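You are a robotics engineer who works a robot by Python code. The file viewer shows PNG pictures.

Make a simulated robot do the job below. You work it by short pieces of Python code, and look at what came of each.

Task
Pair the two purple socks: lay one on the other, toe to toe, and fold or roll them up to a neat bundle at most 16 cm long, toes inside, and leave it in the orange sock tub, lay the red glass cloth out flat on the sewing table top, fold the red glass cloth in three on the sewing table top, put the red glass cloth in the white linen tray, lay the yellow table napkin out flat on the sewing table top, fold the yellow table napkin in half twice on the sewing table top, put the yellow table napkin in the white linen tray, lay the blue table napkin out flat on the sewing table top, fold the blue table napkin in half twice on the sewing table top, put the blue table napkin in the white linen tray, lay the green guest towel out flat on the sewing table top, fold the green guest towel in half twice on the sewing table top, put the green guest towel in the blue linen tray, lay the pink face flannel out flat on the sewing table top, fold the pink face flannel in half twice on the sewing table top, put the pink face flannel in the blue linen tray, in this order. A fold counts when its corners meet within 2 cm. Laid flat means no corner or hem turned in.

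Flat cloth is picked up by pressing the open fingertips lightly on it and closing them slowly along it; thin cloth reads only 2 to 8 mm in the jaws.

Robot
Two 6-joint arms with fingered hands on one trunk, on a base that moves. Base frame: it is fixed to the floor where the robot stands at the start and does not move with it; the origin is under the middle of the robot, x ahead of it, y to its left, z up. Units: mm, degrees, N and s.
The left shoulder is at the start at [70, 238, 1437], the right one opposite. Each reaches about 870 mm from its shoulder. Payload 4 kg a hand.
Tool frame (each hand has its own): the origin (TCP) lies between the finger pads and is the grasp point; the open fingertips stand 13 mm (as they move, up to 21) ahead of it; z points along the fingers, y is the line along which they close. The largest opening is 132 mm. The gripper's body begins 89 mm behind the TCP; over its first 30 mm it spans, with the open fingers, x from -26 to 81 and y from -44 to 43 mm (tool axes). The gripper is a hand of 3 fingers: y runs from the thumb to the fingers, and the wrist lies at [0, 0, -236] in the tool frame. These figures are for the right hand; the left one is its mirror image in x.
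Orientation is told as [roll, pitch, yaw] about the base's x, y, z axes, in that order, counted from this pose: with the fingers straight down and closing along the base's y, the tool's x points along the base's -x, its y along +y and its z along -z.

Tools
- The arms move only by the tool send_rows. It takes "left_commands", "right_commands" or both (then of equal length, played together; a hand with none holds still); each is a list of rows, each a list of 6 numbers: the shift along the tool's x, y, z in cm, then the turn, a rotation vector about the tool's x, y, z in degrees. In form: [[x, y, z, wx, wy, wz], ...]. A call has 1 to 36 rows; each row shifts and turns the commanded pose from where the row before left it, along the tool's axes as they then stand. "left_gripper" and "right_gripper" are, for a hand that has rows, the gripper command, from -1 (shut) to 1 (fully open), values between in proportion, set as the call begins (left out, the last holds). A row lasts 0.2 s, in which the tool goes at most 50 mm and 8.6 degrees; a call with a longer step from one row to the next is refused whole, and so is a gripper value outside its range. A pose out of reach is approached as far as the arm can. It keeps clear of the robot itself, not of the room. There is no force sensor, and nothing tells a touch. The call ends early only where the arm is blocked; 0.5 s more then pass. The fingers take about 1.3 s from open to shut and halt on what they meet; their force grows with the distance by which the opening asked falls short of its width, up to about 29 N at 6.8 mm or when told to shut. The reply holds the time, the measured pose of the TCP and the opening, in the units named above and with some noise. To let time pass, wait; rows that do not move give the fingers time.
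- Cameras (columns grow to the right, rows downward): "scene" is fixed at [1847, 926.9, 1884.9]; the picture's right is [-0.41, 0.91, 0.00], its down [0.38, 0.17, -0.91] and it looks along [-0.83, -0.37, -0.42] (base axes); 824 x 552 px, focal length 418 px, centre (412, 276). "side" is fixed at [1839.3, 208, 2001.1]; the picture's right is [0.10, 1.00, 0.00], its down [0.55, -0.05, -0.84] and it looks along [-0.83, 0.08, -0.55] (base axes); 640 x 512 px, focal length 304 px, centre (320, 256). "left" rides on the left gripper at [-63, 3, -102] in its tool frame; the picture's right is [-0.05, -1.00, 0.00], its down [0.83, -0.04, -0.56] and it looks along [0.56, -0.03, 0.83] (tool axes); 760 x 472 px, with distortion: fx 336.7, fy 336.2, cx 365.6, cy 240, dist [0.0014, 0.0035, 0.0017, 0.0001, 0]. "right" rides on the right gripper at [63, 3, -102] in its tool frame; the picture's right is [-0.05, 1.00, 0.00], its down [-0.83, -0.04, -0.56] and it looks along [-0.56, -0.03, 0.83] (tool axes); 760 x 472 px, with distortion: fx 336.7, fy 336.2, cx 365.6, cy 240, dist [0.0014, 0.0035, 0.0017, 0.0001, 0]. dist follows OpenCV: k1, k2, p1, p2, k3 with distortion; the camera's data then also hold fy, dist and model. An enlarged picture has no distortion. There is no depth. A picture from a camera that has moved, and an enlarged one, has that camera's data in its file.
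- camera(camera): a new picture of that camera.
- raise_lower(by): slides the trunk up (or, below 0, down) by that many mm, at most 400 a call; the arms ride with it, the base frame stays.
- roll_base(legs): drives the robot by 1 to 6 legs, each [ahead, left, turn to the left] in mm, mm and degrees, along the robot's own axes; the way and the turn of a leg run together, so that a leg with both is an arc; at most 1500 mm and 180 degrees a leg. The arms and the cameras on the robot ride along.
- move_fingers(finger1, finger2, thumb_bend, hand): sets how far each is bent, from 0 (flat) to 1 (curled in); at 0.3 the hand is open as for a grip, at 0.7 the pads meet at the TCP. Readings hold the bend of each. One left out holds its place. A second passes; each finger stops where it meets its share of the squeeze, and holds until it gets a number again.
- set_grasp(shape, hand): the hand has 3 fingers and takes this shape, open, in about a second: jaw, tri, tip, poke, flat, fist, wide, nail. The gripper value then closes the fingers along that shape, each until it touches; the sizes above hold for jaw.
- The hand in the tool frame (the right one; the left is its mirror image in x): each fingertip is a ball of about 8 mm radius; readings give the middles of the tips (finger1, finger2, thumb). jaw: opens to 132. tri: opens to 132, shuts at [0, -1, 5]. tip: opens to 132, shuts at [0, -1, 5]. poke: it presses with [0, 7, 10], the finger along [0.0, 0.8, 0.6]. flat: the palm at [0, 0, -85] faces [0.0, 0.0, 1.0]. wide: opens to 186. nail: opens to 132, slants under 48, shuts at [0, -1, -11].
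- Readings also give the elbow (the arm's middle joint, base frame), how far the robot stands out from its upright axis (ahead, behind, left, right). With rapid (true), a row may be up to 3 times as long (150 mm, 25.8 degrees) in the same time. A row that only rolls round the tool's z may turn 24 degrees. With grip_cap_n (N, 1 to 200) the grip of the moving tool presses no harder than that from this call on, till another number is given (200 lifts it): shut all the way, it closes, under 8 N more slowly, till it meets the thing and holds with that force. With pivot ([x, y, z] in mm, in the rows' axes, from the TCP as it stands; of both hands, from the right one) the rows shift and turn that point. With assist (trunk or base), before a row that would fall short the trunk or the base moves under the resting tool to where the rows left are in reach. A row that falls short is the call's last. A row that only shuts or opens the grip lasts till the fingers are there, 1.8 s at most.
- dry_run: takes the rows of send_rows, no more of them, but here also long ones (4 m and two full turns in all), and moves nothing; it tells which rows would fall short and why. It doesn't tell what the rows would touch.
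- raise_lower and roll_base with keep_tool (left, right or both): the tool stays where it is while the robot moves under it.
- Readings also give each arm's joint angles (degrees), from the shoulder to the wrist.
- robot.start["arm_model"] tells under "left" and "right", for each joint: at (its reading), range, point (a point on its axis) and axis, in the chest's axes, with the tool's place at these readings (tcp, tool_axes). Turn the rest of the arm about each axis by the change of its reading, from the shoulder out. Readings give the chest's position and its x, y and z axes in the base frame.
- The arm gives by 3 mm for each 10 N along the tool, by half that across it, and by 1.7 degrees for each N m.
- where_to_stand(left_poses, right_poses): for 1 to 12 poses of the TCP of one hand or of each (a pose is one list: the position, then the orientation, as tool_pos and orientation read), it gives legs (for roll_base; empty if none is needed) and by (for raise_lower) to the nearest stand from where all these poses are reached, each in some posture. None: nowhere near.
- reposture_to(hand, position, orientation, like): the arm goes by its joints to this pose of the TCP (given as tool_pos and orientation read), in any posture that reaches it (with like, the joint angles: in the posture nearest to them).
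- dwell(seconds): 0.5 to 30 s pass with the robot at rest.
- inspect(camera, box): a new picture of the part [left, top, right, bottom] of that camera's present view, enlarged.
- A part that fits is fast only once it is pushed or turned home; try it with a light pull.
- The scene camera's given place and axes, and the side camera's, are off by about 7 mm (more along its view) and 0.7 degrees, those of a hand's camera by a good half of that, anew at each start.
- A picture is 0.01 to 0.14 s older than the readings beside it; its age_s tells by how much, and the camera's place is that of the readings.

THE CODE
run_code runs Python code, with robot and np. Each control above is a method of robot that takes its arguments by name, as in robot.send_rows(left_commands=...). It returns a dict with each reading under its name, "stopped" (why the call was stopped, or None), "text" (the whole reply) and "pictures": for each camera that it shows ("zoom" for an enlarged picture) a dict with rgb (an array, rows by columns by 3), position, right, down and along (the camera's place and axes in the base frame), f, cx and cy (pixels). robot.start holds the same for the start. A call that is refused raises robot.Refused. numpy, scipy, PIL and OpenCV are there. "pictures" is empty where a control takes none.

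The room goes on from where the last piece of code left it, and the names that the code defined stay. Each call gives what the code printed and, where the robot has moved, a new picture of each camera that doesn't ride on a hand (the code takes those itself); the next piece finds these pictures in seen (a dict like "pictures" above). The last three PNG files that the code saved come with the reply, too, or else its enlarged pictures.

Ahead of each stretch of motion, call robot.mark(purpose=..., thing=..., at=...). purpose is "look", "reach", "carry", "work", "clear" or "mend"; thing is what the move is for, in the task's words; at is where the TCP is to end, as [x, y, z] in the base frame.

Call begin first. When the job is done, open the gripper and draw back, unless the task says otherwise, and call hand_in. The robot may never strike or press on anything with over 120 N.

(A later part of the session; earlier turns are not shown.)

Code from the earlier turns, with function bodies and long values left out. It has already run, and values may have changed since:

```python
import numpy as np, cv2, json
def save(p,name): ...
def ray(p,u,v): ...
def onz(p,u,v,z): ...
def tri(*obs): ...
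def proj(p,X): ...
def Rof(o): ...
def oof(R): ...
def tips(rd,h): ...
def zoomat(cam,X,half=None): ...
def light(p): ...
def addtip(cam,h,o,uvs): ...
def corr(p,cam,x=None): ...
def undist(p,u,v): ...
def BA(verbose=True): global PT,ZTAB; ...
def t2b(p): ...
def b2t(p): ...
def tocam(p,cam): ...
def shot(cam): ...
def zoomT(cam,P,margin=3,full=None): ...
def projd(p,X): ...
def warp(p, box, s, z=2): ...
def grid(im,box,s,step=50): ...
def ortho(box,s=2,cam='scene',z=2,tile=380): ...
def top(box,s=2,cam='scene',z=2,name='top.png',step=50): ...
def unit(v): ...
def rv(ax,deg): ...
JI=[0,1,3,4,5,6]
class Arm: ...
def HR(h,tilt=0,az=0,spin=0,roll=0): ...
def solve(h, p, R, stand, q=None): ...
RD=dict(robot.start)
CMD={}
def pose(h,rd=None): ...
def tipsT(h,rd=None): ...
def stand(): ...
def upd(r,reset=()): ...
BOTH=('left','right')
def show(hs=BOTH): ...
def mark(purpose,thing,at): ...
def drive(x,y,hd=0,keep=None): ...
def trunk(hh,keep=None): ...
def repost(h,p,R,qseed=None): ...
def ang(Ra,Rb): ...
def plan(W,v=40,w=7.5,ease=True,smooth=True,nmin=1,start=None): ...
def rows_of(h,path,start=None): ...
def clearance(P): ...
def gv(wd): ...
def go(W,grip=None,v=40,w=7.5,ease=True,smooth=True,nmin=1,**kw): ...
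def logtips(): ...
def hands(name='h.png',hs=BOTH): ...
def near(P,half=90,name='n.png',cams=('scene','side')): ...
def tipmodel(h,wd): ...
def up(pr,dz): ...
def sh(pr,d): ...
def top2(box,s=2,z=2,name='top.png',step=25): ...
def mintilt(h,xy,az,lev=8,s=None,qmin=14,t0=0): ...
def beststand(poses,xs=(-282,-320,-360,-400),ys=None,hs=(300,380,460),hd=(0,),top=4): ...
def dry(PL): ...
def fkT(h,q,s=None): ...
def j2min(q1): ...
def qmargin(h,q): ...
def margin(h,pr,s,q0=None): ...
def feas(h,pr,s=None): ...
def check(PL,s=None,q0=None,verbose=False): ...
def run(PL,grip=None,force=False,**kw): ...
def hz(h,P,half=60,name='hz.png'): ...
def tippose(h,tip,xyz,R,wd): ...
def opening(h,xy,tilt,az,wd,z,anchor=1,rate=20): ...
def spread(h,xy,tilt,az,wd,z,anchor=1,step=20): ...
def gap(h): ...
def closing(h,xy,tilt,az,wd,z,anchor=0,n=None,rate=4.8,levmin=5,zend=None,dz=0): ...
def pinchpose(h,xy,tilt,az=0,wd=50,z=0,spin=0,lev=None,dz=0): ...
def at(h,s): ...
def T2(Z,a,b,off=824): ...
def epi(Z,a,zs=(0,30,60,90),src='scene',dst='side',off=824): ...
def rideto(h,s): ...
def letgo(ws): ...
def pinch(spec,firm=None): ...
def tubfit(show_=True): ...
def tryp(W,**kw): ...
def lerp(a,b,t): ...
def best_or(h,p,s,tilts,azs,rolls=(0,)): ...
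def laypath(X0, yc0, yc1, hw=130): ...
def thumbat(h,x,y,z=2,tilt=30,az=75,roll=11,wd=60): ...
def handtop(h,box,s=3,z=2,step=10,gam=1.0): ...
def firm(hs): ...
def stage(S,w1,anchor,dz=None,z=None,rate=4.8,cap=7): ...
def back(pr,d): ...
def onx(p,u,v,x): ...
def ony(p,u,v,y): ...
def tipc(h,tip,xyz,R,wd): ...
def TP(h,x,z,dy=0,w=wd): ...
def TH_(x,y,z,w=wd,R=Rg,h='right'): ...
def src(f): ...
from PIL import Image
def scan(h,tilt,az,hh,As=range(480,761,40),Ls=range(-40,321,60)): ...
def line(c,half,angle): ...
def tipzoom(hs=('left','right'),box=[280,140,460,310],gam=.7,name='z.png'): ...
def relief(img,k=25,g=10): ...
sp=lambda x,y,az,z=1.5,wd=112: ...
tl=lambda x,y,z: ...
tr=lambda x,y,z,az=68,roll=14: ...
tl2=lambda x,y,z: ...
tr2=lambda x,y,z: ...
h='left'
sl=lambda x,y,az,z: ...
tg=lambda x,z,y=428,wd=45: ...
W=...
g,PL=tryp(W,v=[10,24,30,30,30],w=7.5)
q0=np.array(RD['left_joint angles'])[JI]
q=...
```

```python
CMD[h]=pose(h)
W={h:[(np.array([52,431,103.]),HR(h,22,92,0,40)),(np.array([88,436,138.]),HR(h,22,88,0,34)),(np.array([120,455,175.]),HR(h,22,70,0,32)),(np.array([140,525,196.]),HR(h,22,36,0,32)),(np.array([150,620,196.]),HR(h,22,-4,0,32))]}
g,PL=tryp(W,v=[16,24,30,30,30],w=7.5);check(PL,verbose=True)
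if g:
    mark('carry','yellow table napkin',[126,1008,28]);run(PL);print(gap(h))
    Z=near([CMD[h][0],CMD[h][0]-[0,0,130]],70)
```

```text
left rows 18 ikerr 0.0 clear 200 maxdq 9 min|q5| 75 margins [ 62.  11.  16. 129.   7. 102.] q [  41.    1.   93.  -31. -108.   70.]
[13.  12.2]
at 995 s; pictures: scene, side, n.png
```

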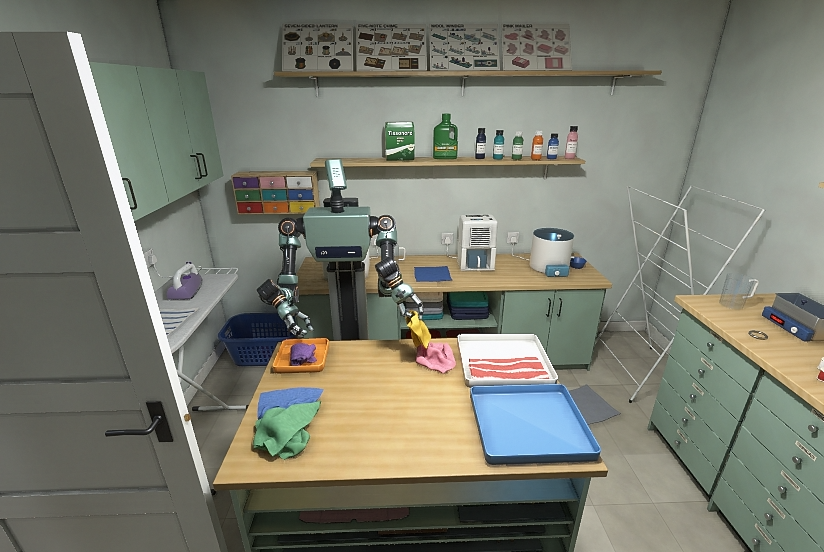

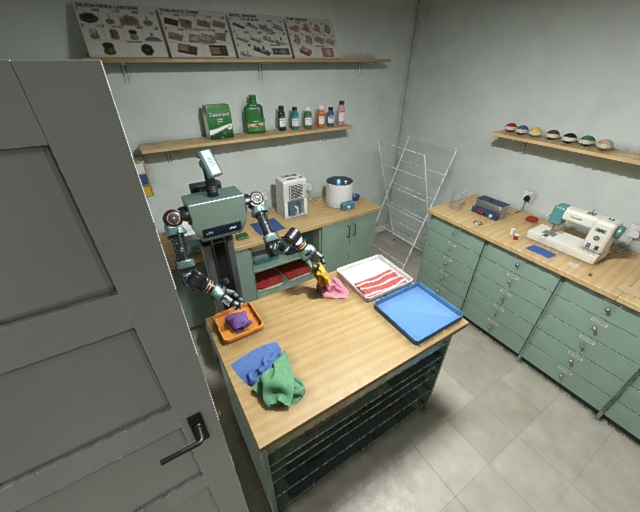

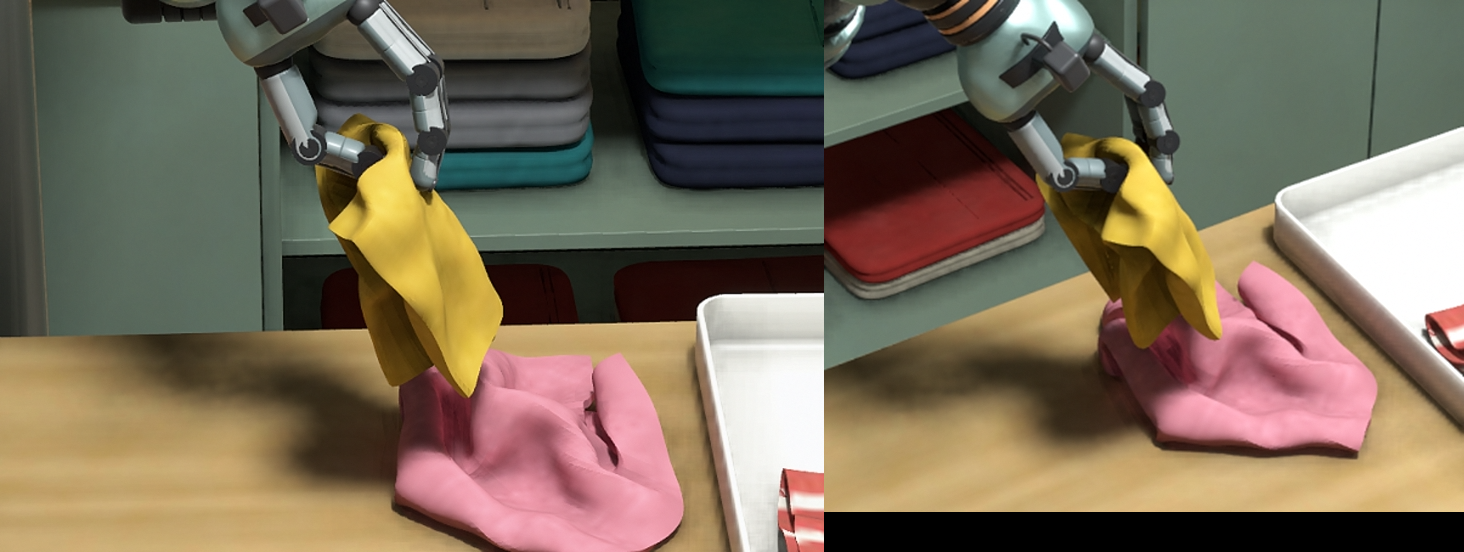

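```python
print(T2(Z,(472,397),(1218,338)),T2(Z,(393,386),(1143,347)))
drive(-497,665);show(BOTH);print(gap(h))
Z=near([CMD[h][0],CMD[h][0]-[0,0,150]],70);hands('h.png',[h])
```

```text
(array([192. , 654.3,  76.4]), [0.0, 0.0]) (array([167.4, 611.8,  69.1]), [0.5, 0.5])
left tcp [ 131.1 1031.1  196.6] err [0. 0. 0.] ang 0.0 w 0.0 tipz [192.6 184.9 183.4] q [  41.    1.   94.  -32. -108.   70.]
right tcp [111.4 577.3 133.8] err [0. 0. 0.] ang 0.0 w 38.7 tipz [136.3 118.6 118. ] q [ 24.   2. 100.  45. -90.  33.]
stand [-495.7  664.2    0.   403.3] t 998.7
[13.  12.2]
at 1000 s; pictures: scene, side, n.png, h.png
```

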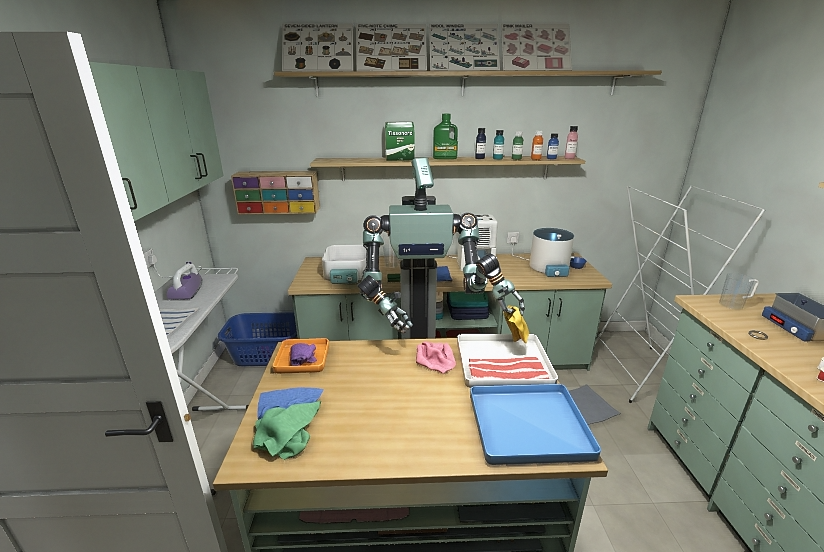

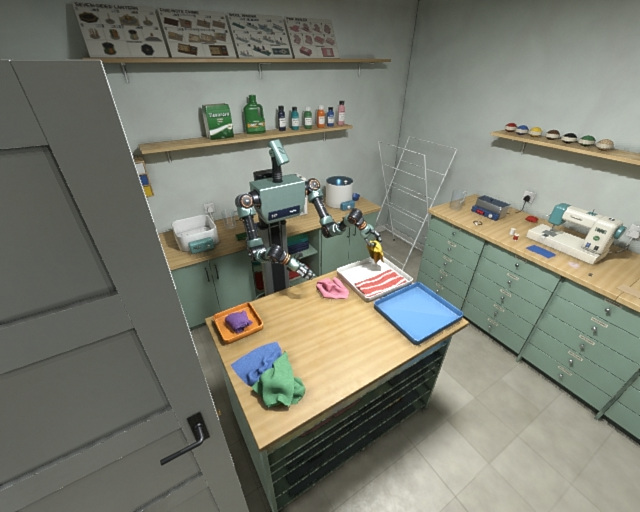

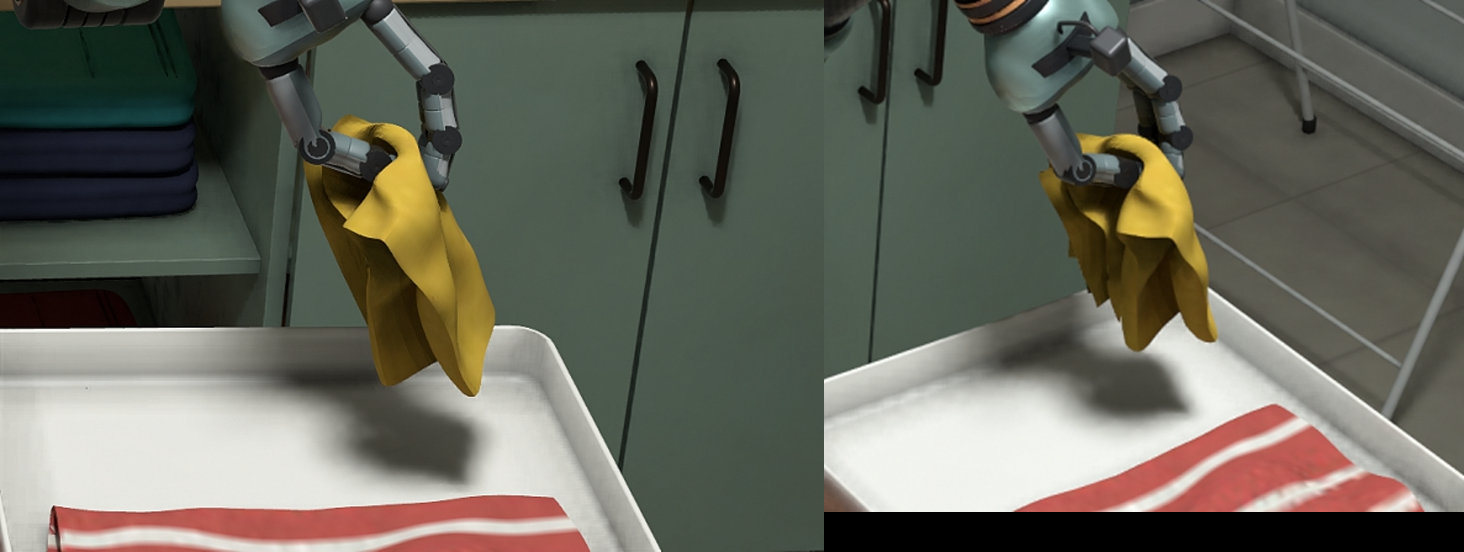

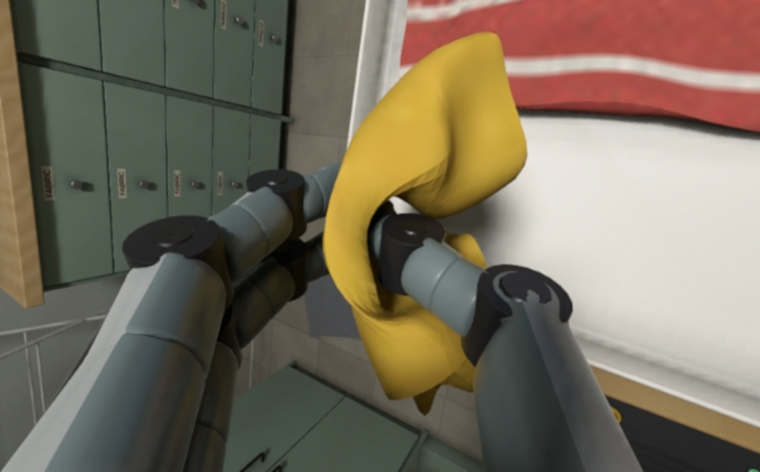

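```python
s0=stand()
for st in (s0,(s0[0],635,0,s0[3])):
  for az in (-4,2):
    print(round(st[1]),az,[round(float(margin(h,(np.array([x,y,z]),HR(h,22,az,0,r)),st)),0) for x,y,z,r in ((112,1095,150,32),(112,1080,118,34),(118,1030,85,40),(122,985,50,44),(124,960,28,45),(124,935,40,45))])
Z=near([CMD[h][0]-[0,0,70],CMD[h][0]-[0,0,140]],45)
```

```text
664 -4 [11.0, 16.0, 18.0, 2.0, -5.0, -11.0]
664 2 [12.0, 17.0, 20.0, 2.0, -6.0, -13.0]
635 -4 [12.0, 16.0, 23.0, 10.0, 3.0, -4.0]
635 2 [14.0, 18.0, 25.0, 11.0, 3.0, -5.0]
at 1000 s; pictures: n.png
```

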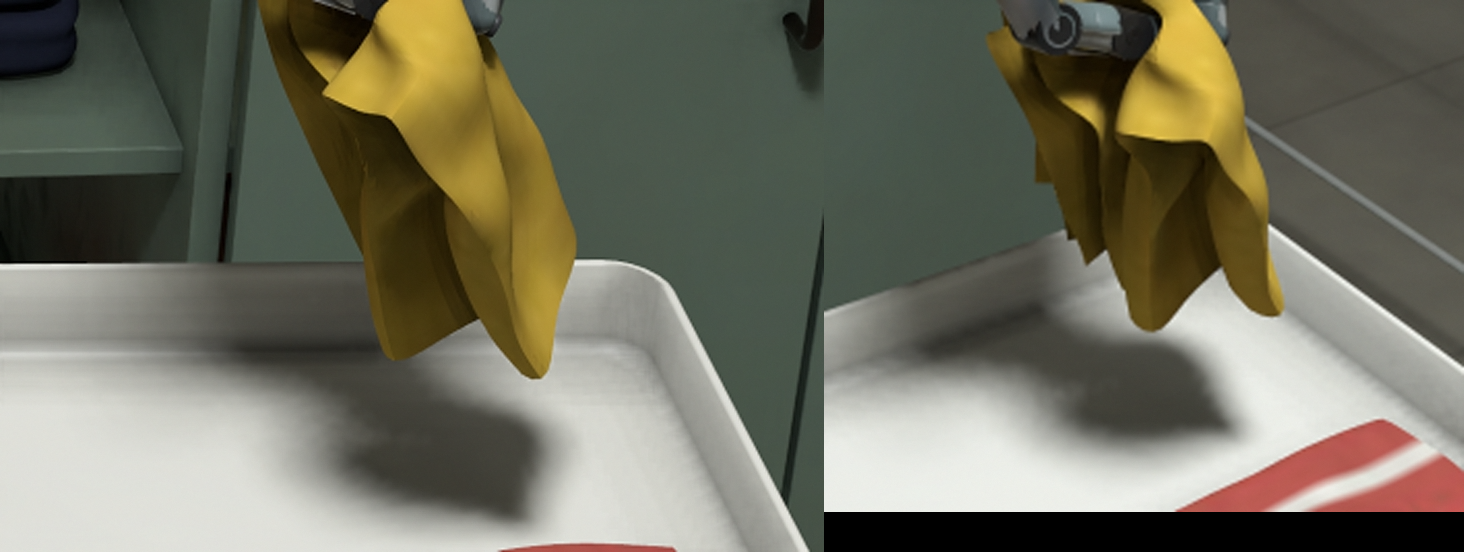

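```python
drive(-497,622)
W={h:[(np.array([122,1050,185.]),HR(h,22,-4,0,34)),(np.array([114,1088,150.]),HR(h,22,-4,0,36))]}
g,PL=tryp(W,v=[22,16],w=7.5);check(PL,verbose=True)
if g:
    run(PL,grip={h:0},grip_cap_n=4);show([h]);print(gap(h))
    Z=near([CMD[h][0],CMD[h][0]-[0,0,150]],50);hands('h.png',[h])
```

```text
left rows 8 ikerr 0.0 clear 206 maxdq 3 min|q5| 101 margins [ 98.  19.  49. 134.   7.  99.] q [  32.   17.   95.  -19. -101.   73.]
left tcp [ 112.9 1089.7  149.5] err [-1.1  1.7 -0.5] ang 0.3 w 0.0 tipz [145.8 139.  135.3] q [  33.   17.   95.  -18. -102.   73.]
stand [-492.   624.7   -0.1  402.5] t 1003.6
[14.3 13.6]
at 1004 s; pictures: scene, side, n.png, h.png
```

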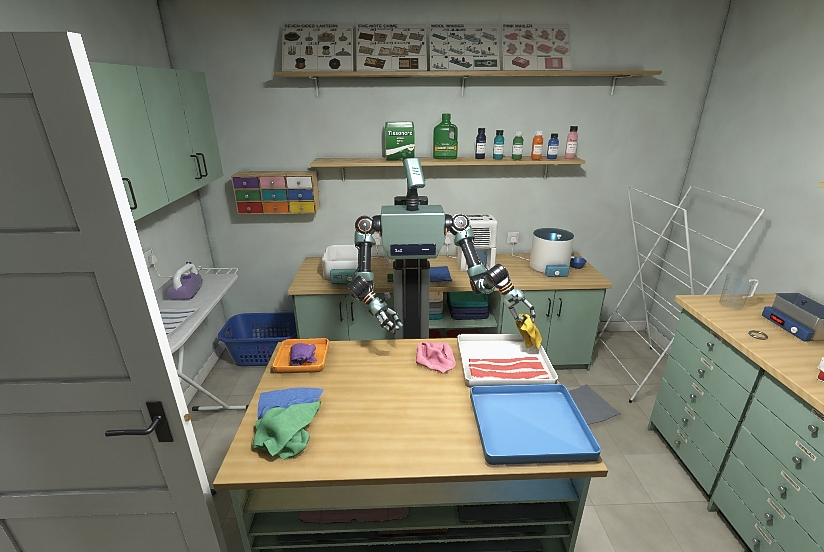

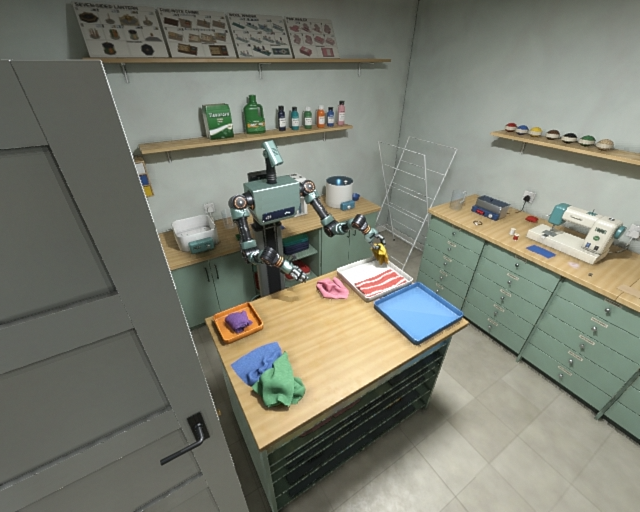

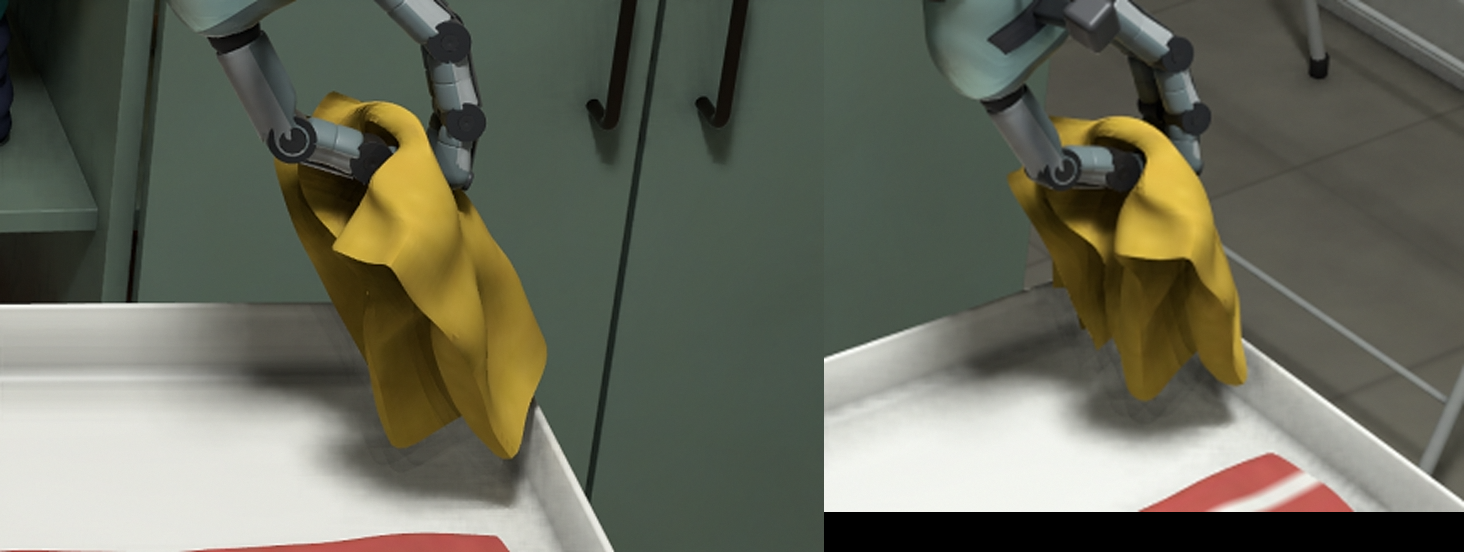

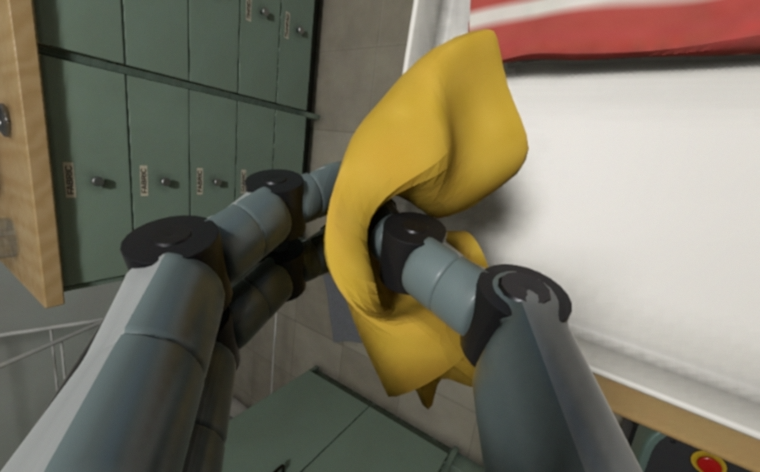

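```python
W={h:[(np.array([114,1088,127.]),HR(h,22,-4,0,36)),(np.array([116,1062,112.]),HR(h,22,-4,0,39)),(np.array([119,1025,88.]),HR(h,22,-4,0,43))]}
g,PL=tryp(W,v=[12,14,16],w=7.5);check(PL,verbose=True)
if g:
    run(PL);show([h]);print(gap(h))
    Z=near([CMD[h][0],[120,1110,0]],55);hands('h.png',[h])
```

```text
left rows 8 ikerr 0.0 clear 161 maxdq 4 min|q5| 91 margins [ 93.  13.  50. 124.  14.  97.] q [ 27.   2.  90. -40. -91.  75.]
left tcp [ 118.8 1025.3   88.4] err [-0.2  0.3  0.4] ang 0.1 w 0.0 tipz [85.8 79.5 74.2] q [ 27.   1.  91. -40. -91.  74.]
stand [-492.1  624.1   -0.1  402.5] t 1006.1
[14.3 13.6]
at 1006 s; pictures: scene, side, n.png, h.png
```

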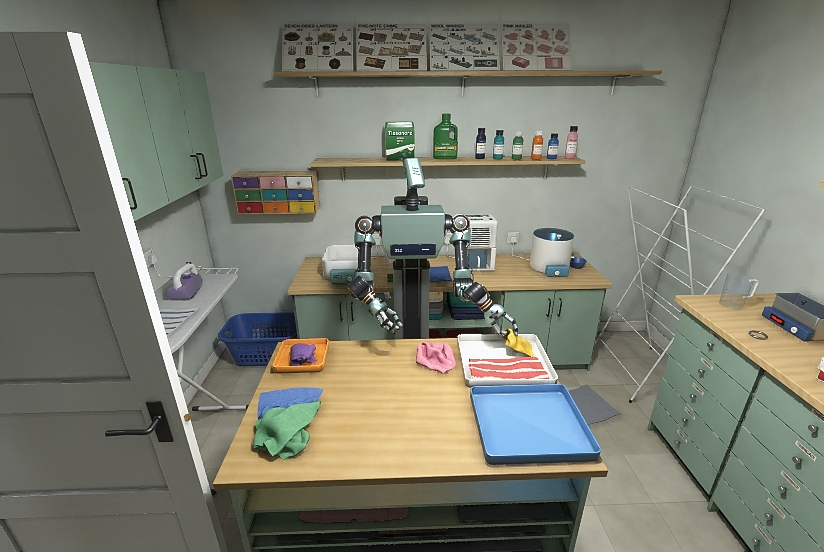

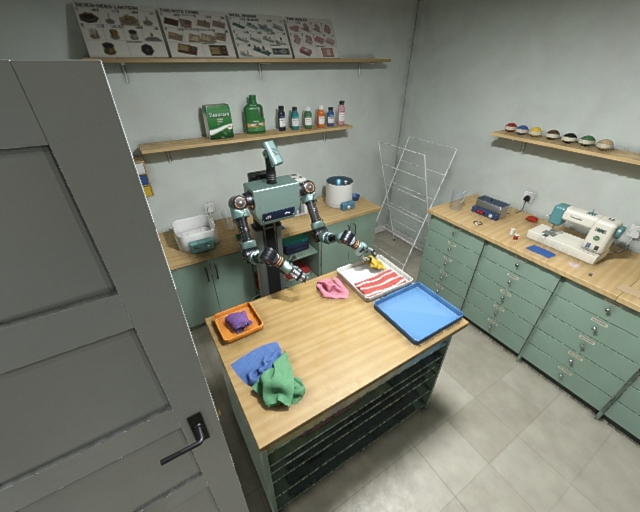

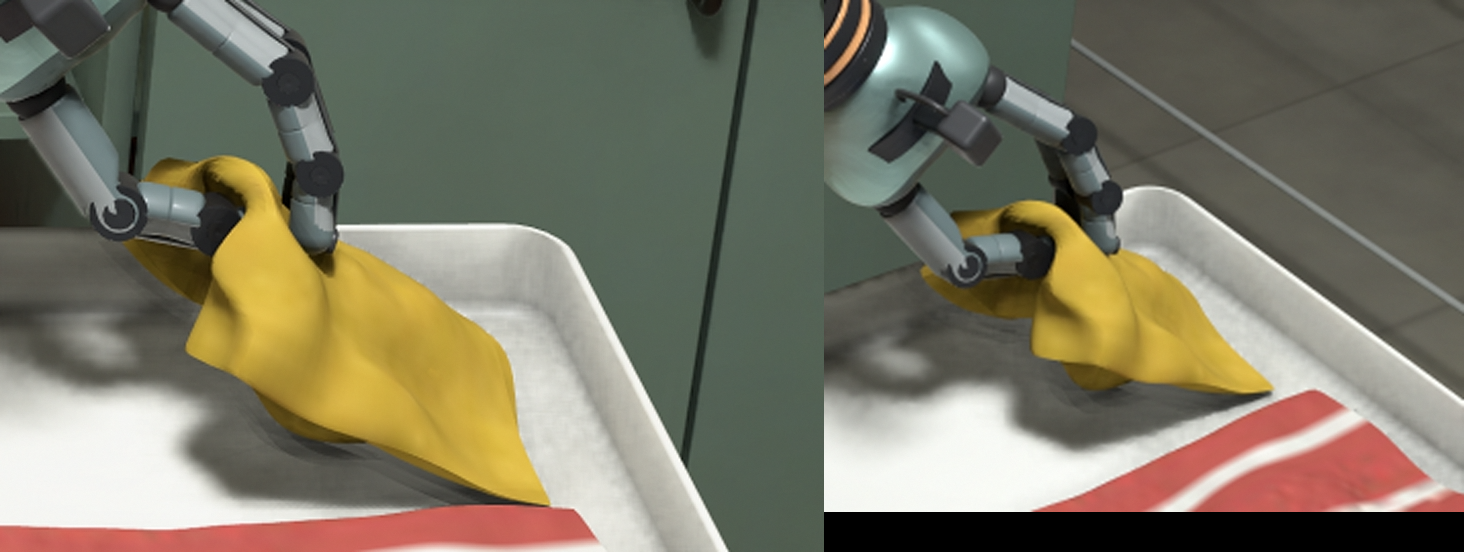

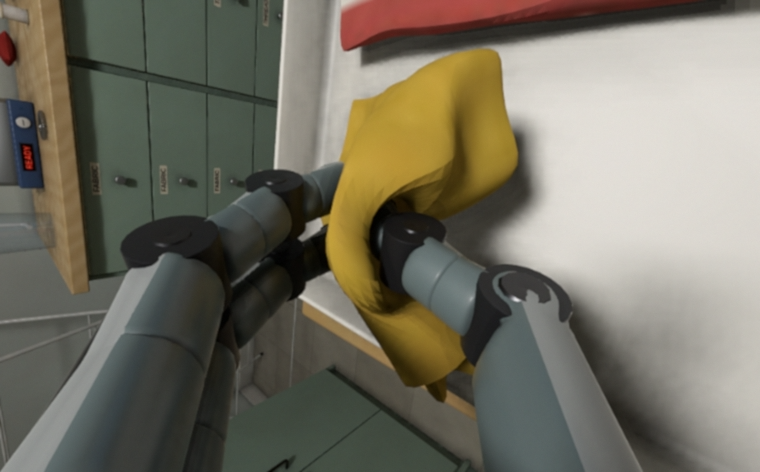

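```python
print(T2(Z,(549,504),(1272,392)),T2(Z,(310,440),(1095,390)),T2(Z,(187,350),(1032,353)))
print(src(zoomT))
hands('h.png',['right'])
Z=near([[100,1020,10],[140,1090,50]],25)
```

```text
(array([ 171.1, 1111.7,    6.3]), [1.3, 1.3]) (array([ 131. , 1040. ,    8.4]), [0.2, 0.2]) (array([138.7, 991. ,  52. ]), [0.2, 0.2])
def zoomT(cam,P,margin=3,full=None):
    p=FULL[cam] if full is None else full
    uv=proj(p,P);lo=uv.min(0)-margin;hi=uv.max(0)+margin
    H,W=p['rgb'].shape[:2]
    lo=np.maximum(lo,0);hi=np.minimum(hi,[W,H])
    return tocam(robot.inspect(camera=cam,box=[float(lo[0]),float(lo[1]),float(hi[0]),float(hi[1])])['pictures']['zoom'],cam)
at 1006 s; pictures: h.png, n.png
```

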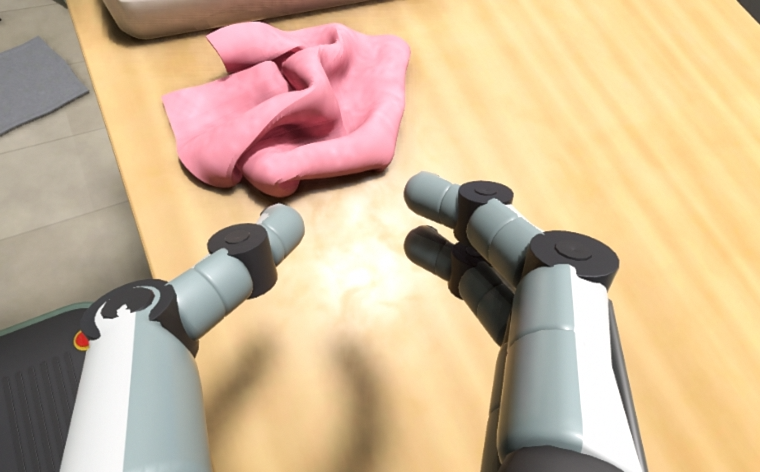

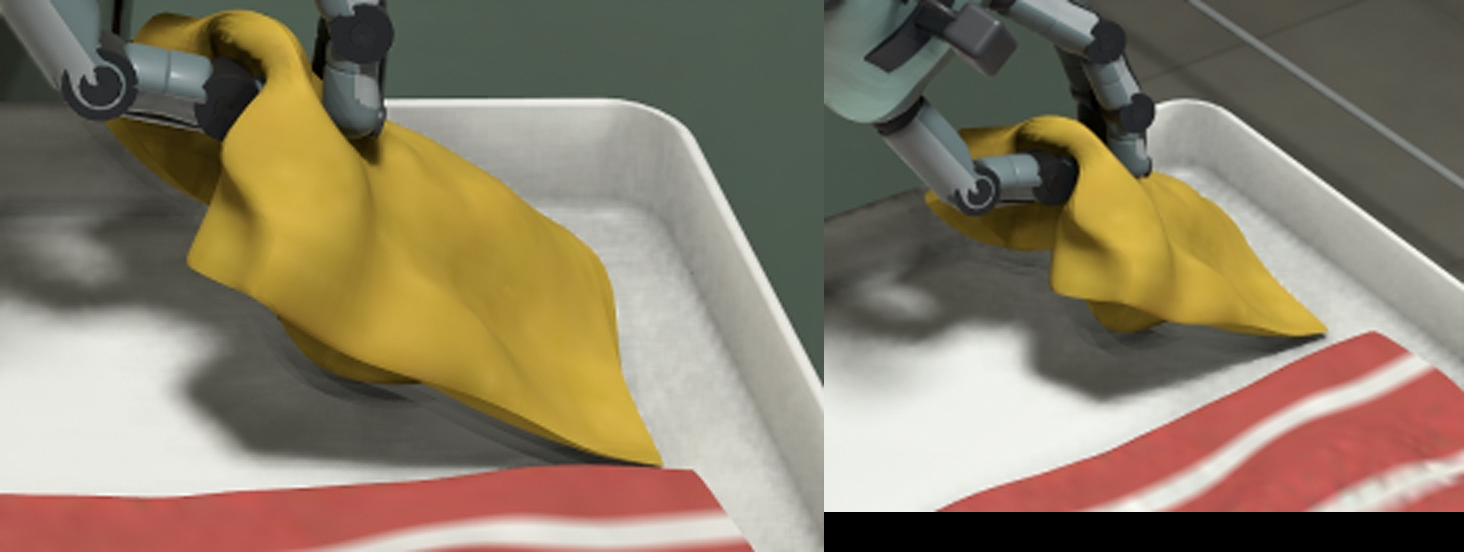

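```python
W={h:[(np.array([122,996,62.]),HR(h,22,-4,0,45)),(np.array([125,975,34.]),HR(h,22,-4,0,46))]}
g,PL=tryp(W,v=[14,12],w=7.5);check(PL,verbose=True)
if g:
    run(PL);show([h]);print(gap(h))
    Z=near([CMD[h][0],[120,1110,0]],55);hands('h.png',[h])
```

```text
left rows 7 ikerr 0.0 clear 120 maxdq 3 min|q5| 83 margins [ 91.   4.  55. 113.  25.  90.] q [ 25.  -7.  81. -51. -83.  82.]
left tcp [125.5 975.9  31.2] err [ 0.5  0.9 -2.8] ang 0.3 w 0.0 tipz [29. 23. 17.] q [ 25.  -7.  81. -51. -83.  82.]
stand [-492.2  624.1   -0.1  402.5] t 1008.1
[14.3 13.6]
at 1008 s; pictures: scene, side, n.png, h.png
```

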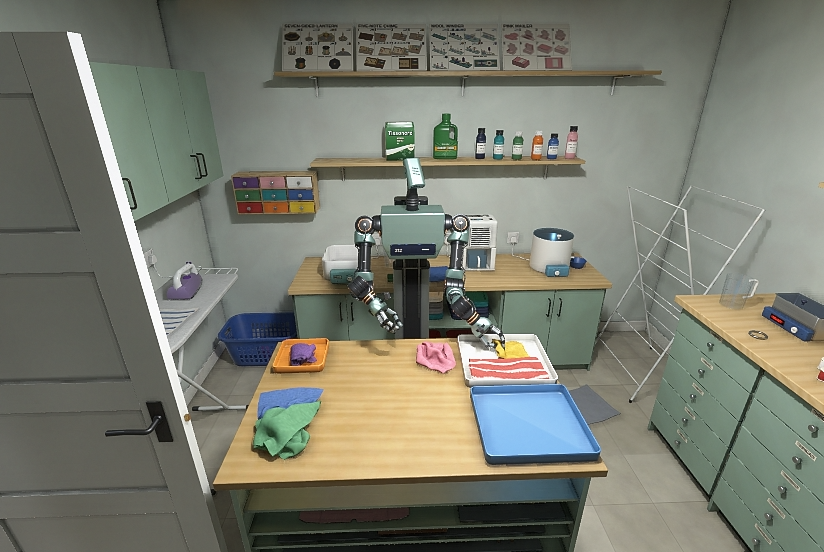

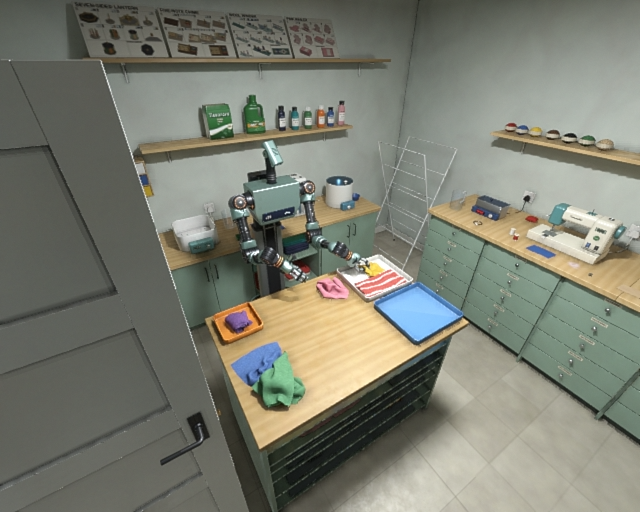

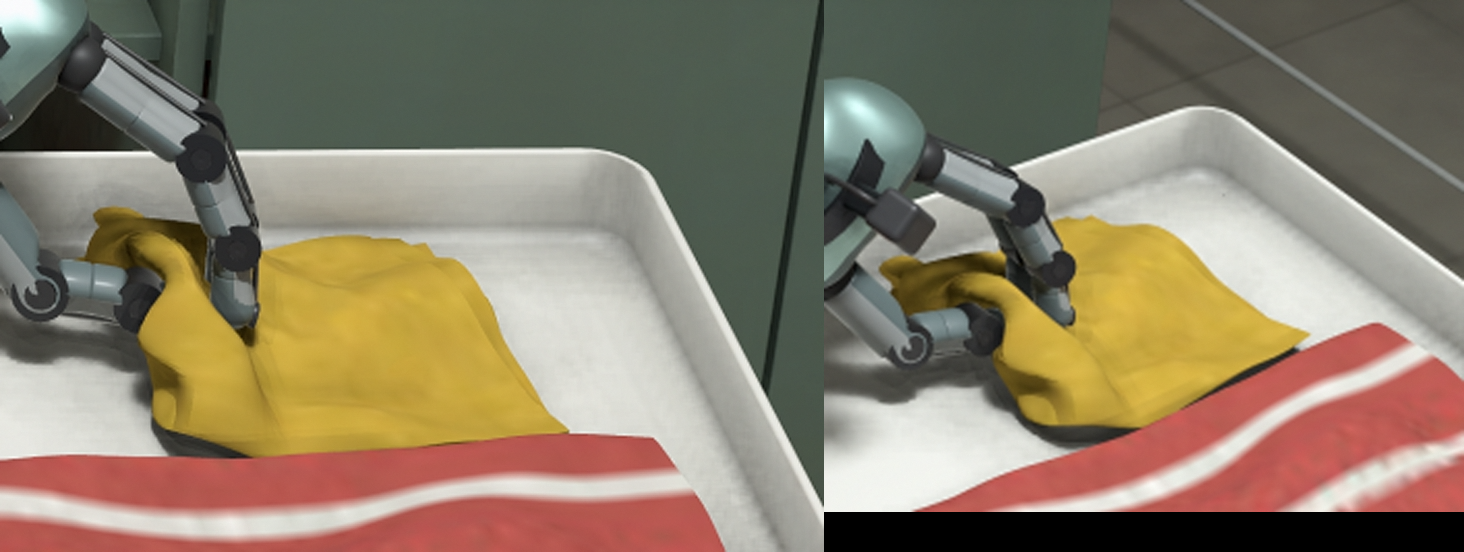

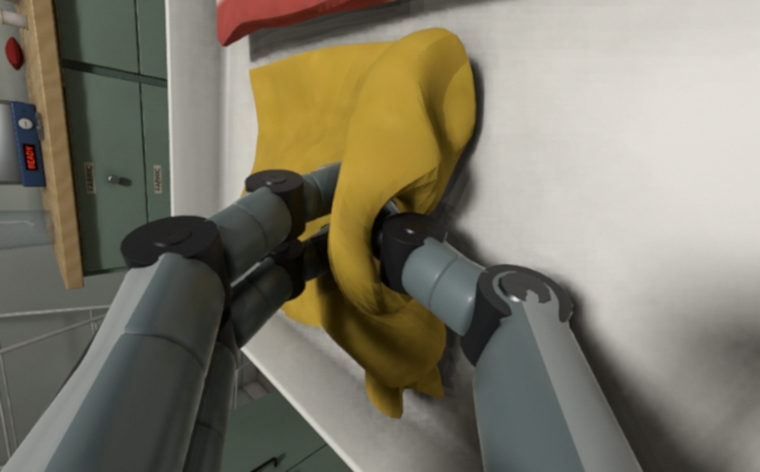

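```python
R1=HR(h,22,-4,0,44)
L=[(np.array([125,973,37.]),HR(h,22,-4,0,46)),(np.array([125,968,41.]),R1),(np.array([125,960,42.]),HR(h,22,-4,0,41)),(np.array([125,950,42.]),HR(h,22,-4,0,37)),(np.array([125,941,44.]),HR(h,22,-4,0,32)),(np.array([126,934,55.]),HR(h,22,-4,0,26)),(np.array([128,930,78.]),HR(h,22,-3,0,20)),(np.array([130,930,100.]),HR(h,22,-2,0,15))]
print([round(float((p+tipmodel(h,30)@R.T)[2,2]-8)) for p,R in L]);PL={h:L};print(check(PL,verbose=True)[0])
mark('clear','yellow table napkin',L[-1][0]);run(PL,grip={h:30},grip_cap_n=200);upd(robot.dwell(seconds=.6),BOTH);show([h])
Z=near([[60,940,0],[190,1110,20]],25);hands('h.png',[h]);top2((0,240,900,1160),3.2,6,'a.png',step=20)
```

```text
[9, 14, 15, 17, 20, 33, 58, 82]
left rows 8 ikerr 0.0 clear 122 maxdq 9 min|q5| 83 margins [ 91.   4.  50. 113.  11.  89.] q [  32.    2.   94.  -13. -104.   83.]
True
left tcp [131.  929.9  99.8] err [0. 0. 0.] ang 0.0 w 30.1 tipz [97.5 88.2 82.4] q [  32.    1.   94.  -14. -104.   83.]
stand [-492.   624.2   -0.1  402.5] t 1010.7
at 1011 s; pictures: scene, side, n.png, h.png, a.png
```

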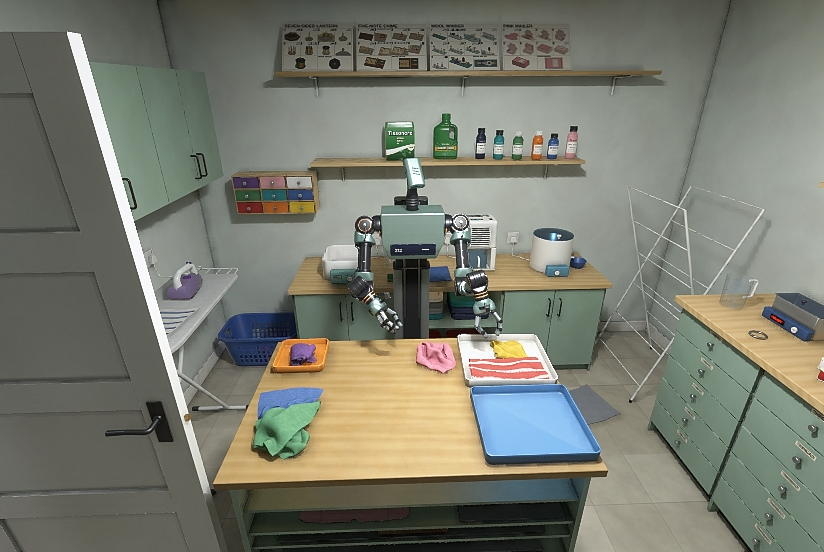

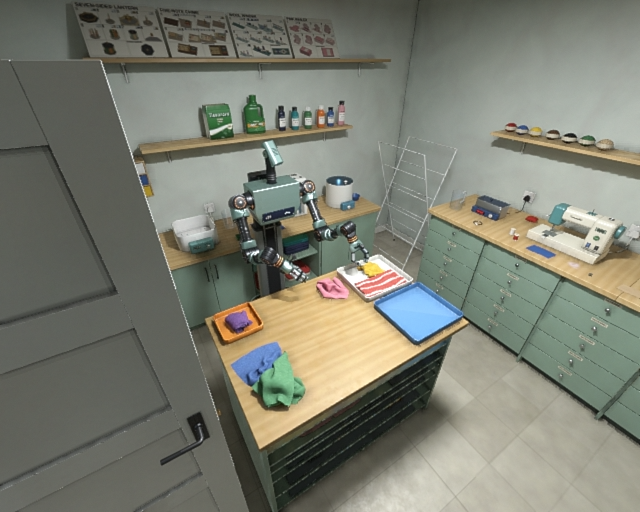

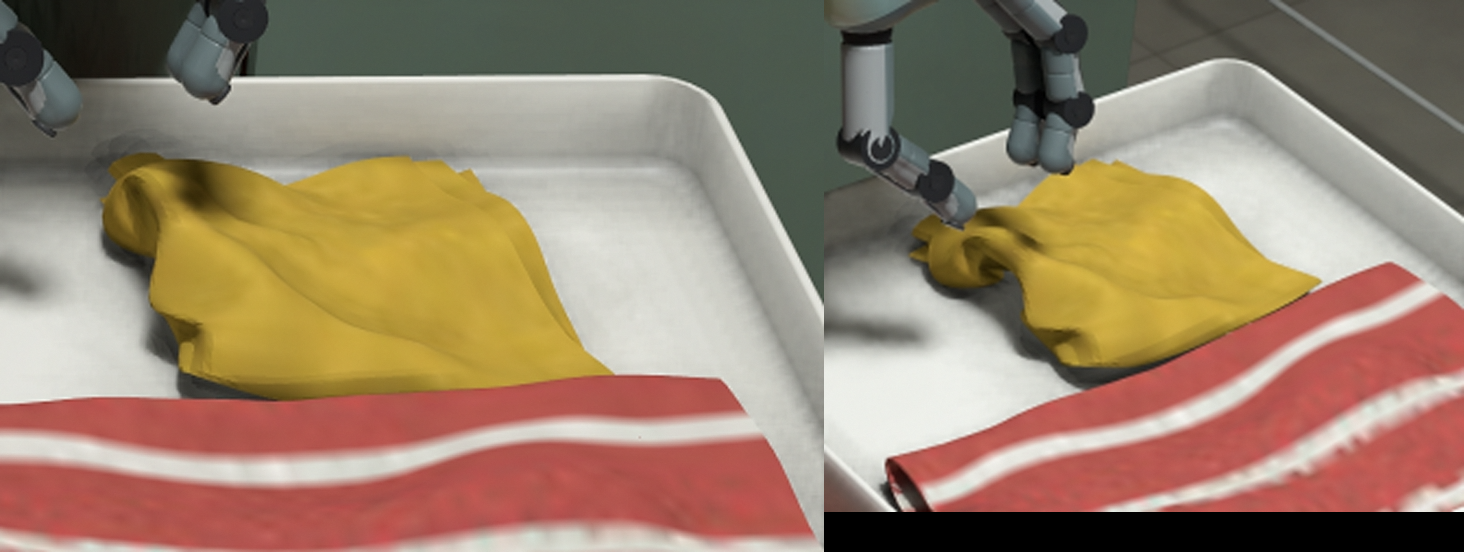

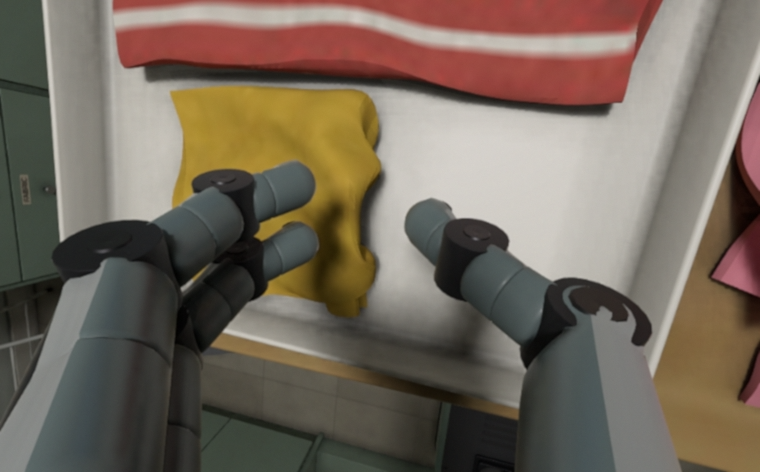

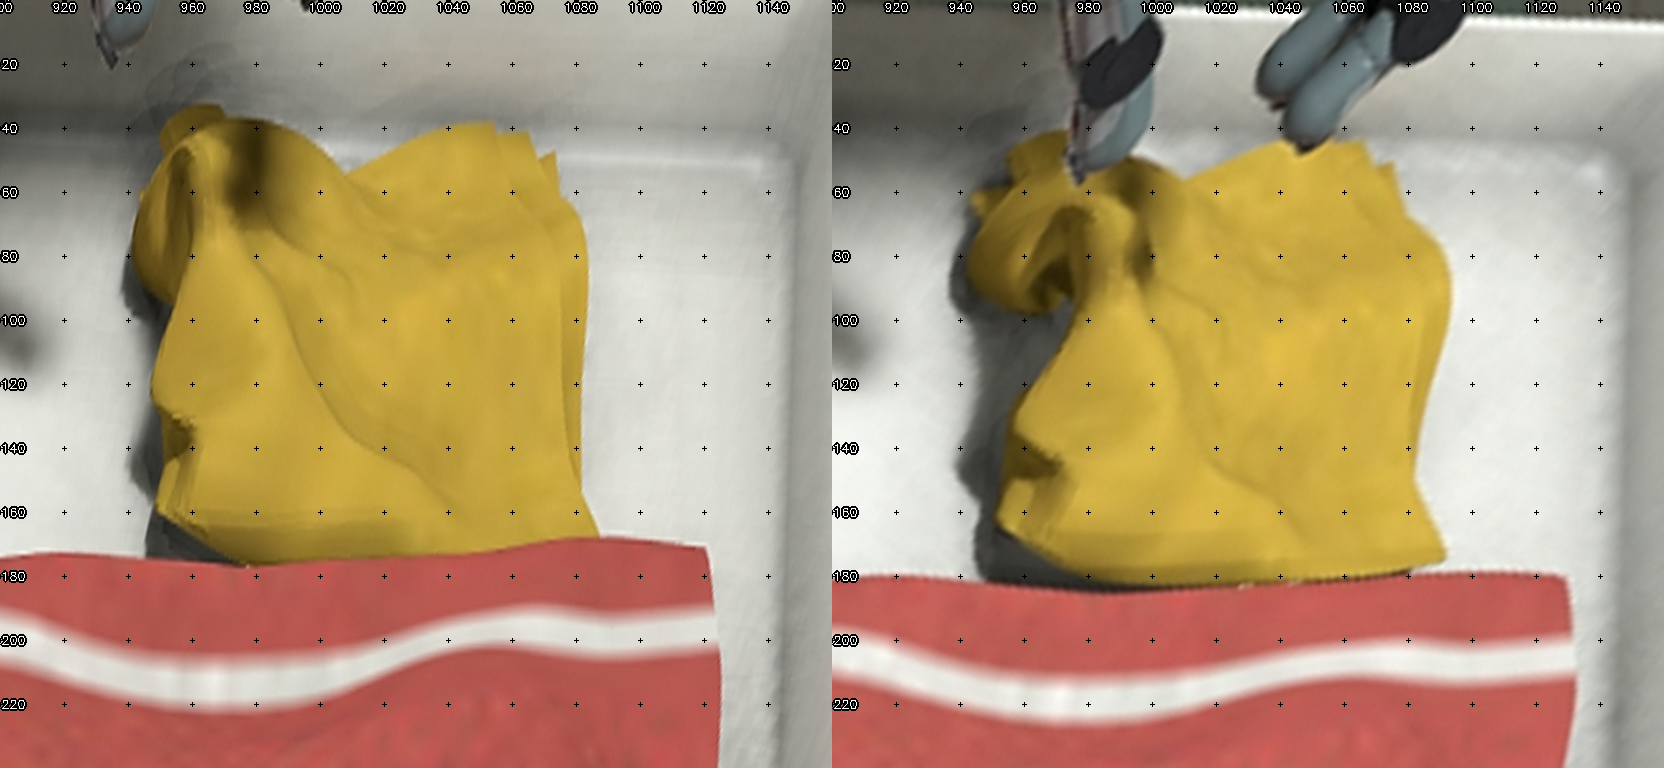

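```python
Z=near([[55,1045,10],[80,1080,25]],20)
r1=robot.inspect(camera='left',box=[130,60,420,340])
```

```text
at 1011 s; pictures: n.png
```

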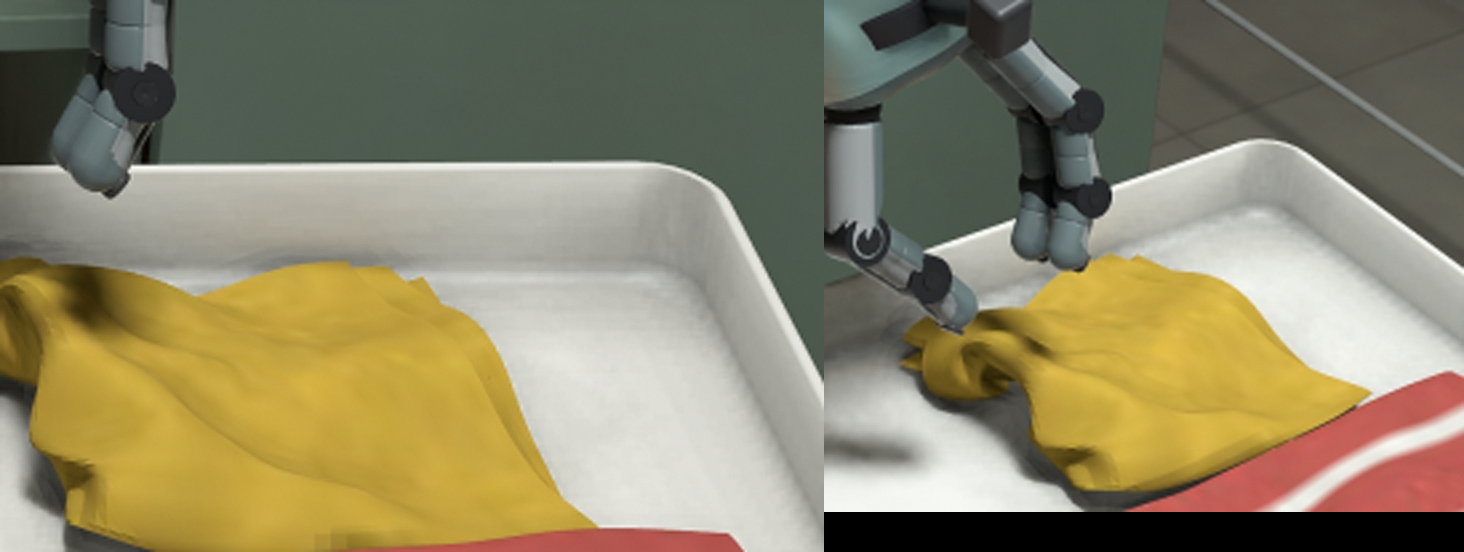

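```python
for a,b in [((347,263),(1097,257)),((390,268),(1117,256)),((421,279),(1137,256)),((600,527),(1371,393)),((68,523),(1060,478)),((470,320),(1225,275)),((15,282),(975,340))]: 
    c=T2(Z,a,b);print(c[0].round(1),c[1])
im=Image.open('n.png');a=im.crop((280,220,560,400)).resize((840,540),Image.LANCZOS);b=im.crop((1050,220,1290,375)).resize((836,540),Image.LANCZOS)
x=np.hstack([np.array(a),np.array(b)]).astype(float);x=np.clip((x-x.mean((0,1)))*1.8+x.mean((0,1)),0,255);Image.fromarray(x.astype('uint8')).save('a.png')
```

```text
[  54.7 1049.2   16. ] [0.0, 0.0]
[  53.1 1061.8   12. ] [0.8, 0.8]
[  56.4 1069.8   10.7] [0.5, 0.5]
[ 185.5 1080.7   17.6] [1.1, 1.1]
[153.6 950.6   3.2] [1.3, 1.3]
[ 112.4 1065.6   35. ] [0.2, 0.2]
[104.6 943.3  44.5] [0.6, 0.6]
at 1011 s; pictures: a.png
```

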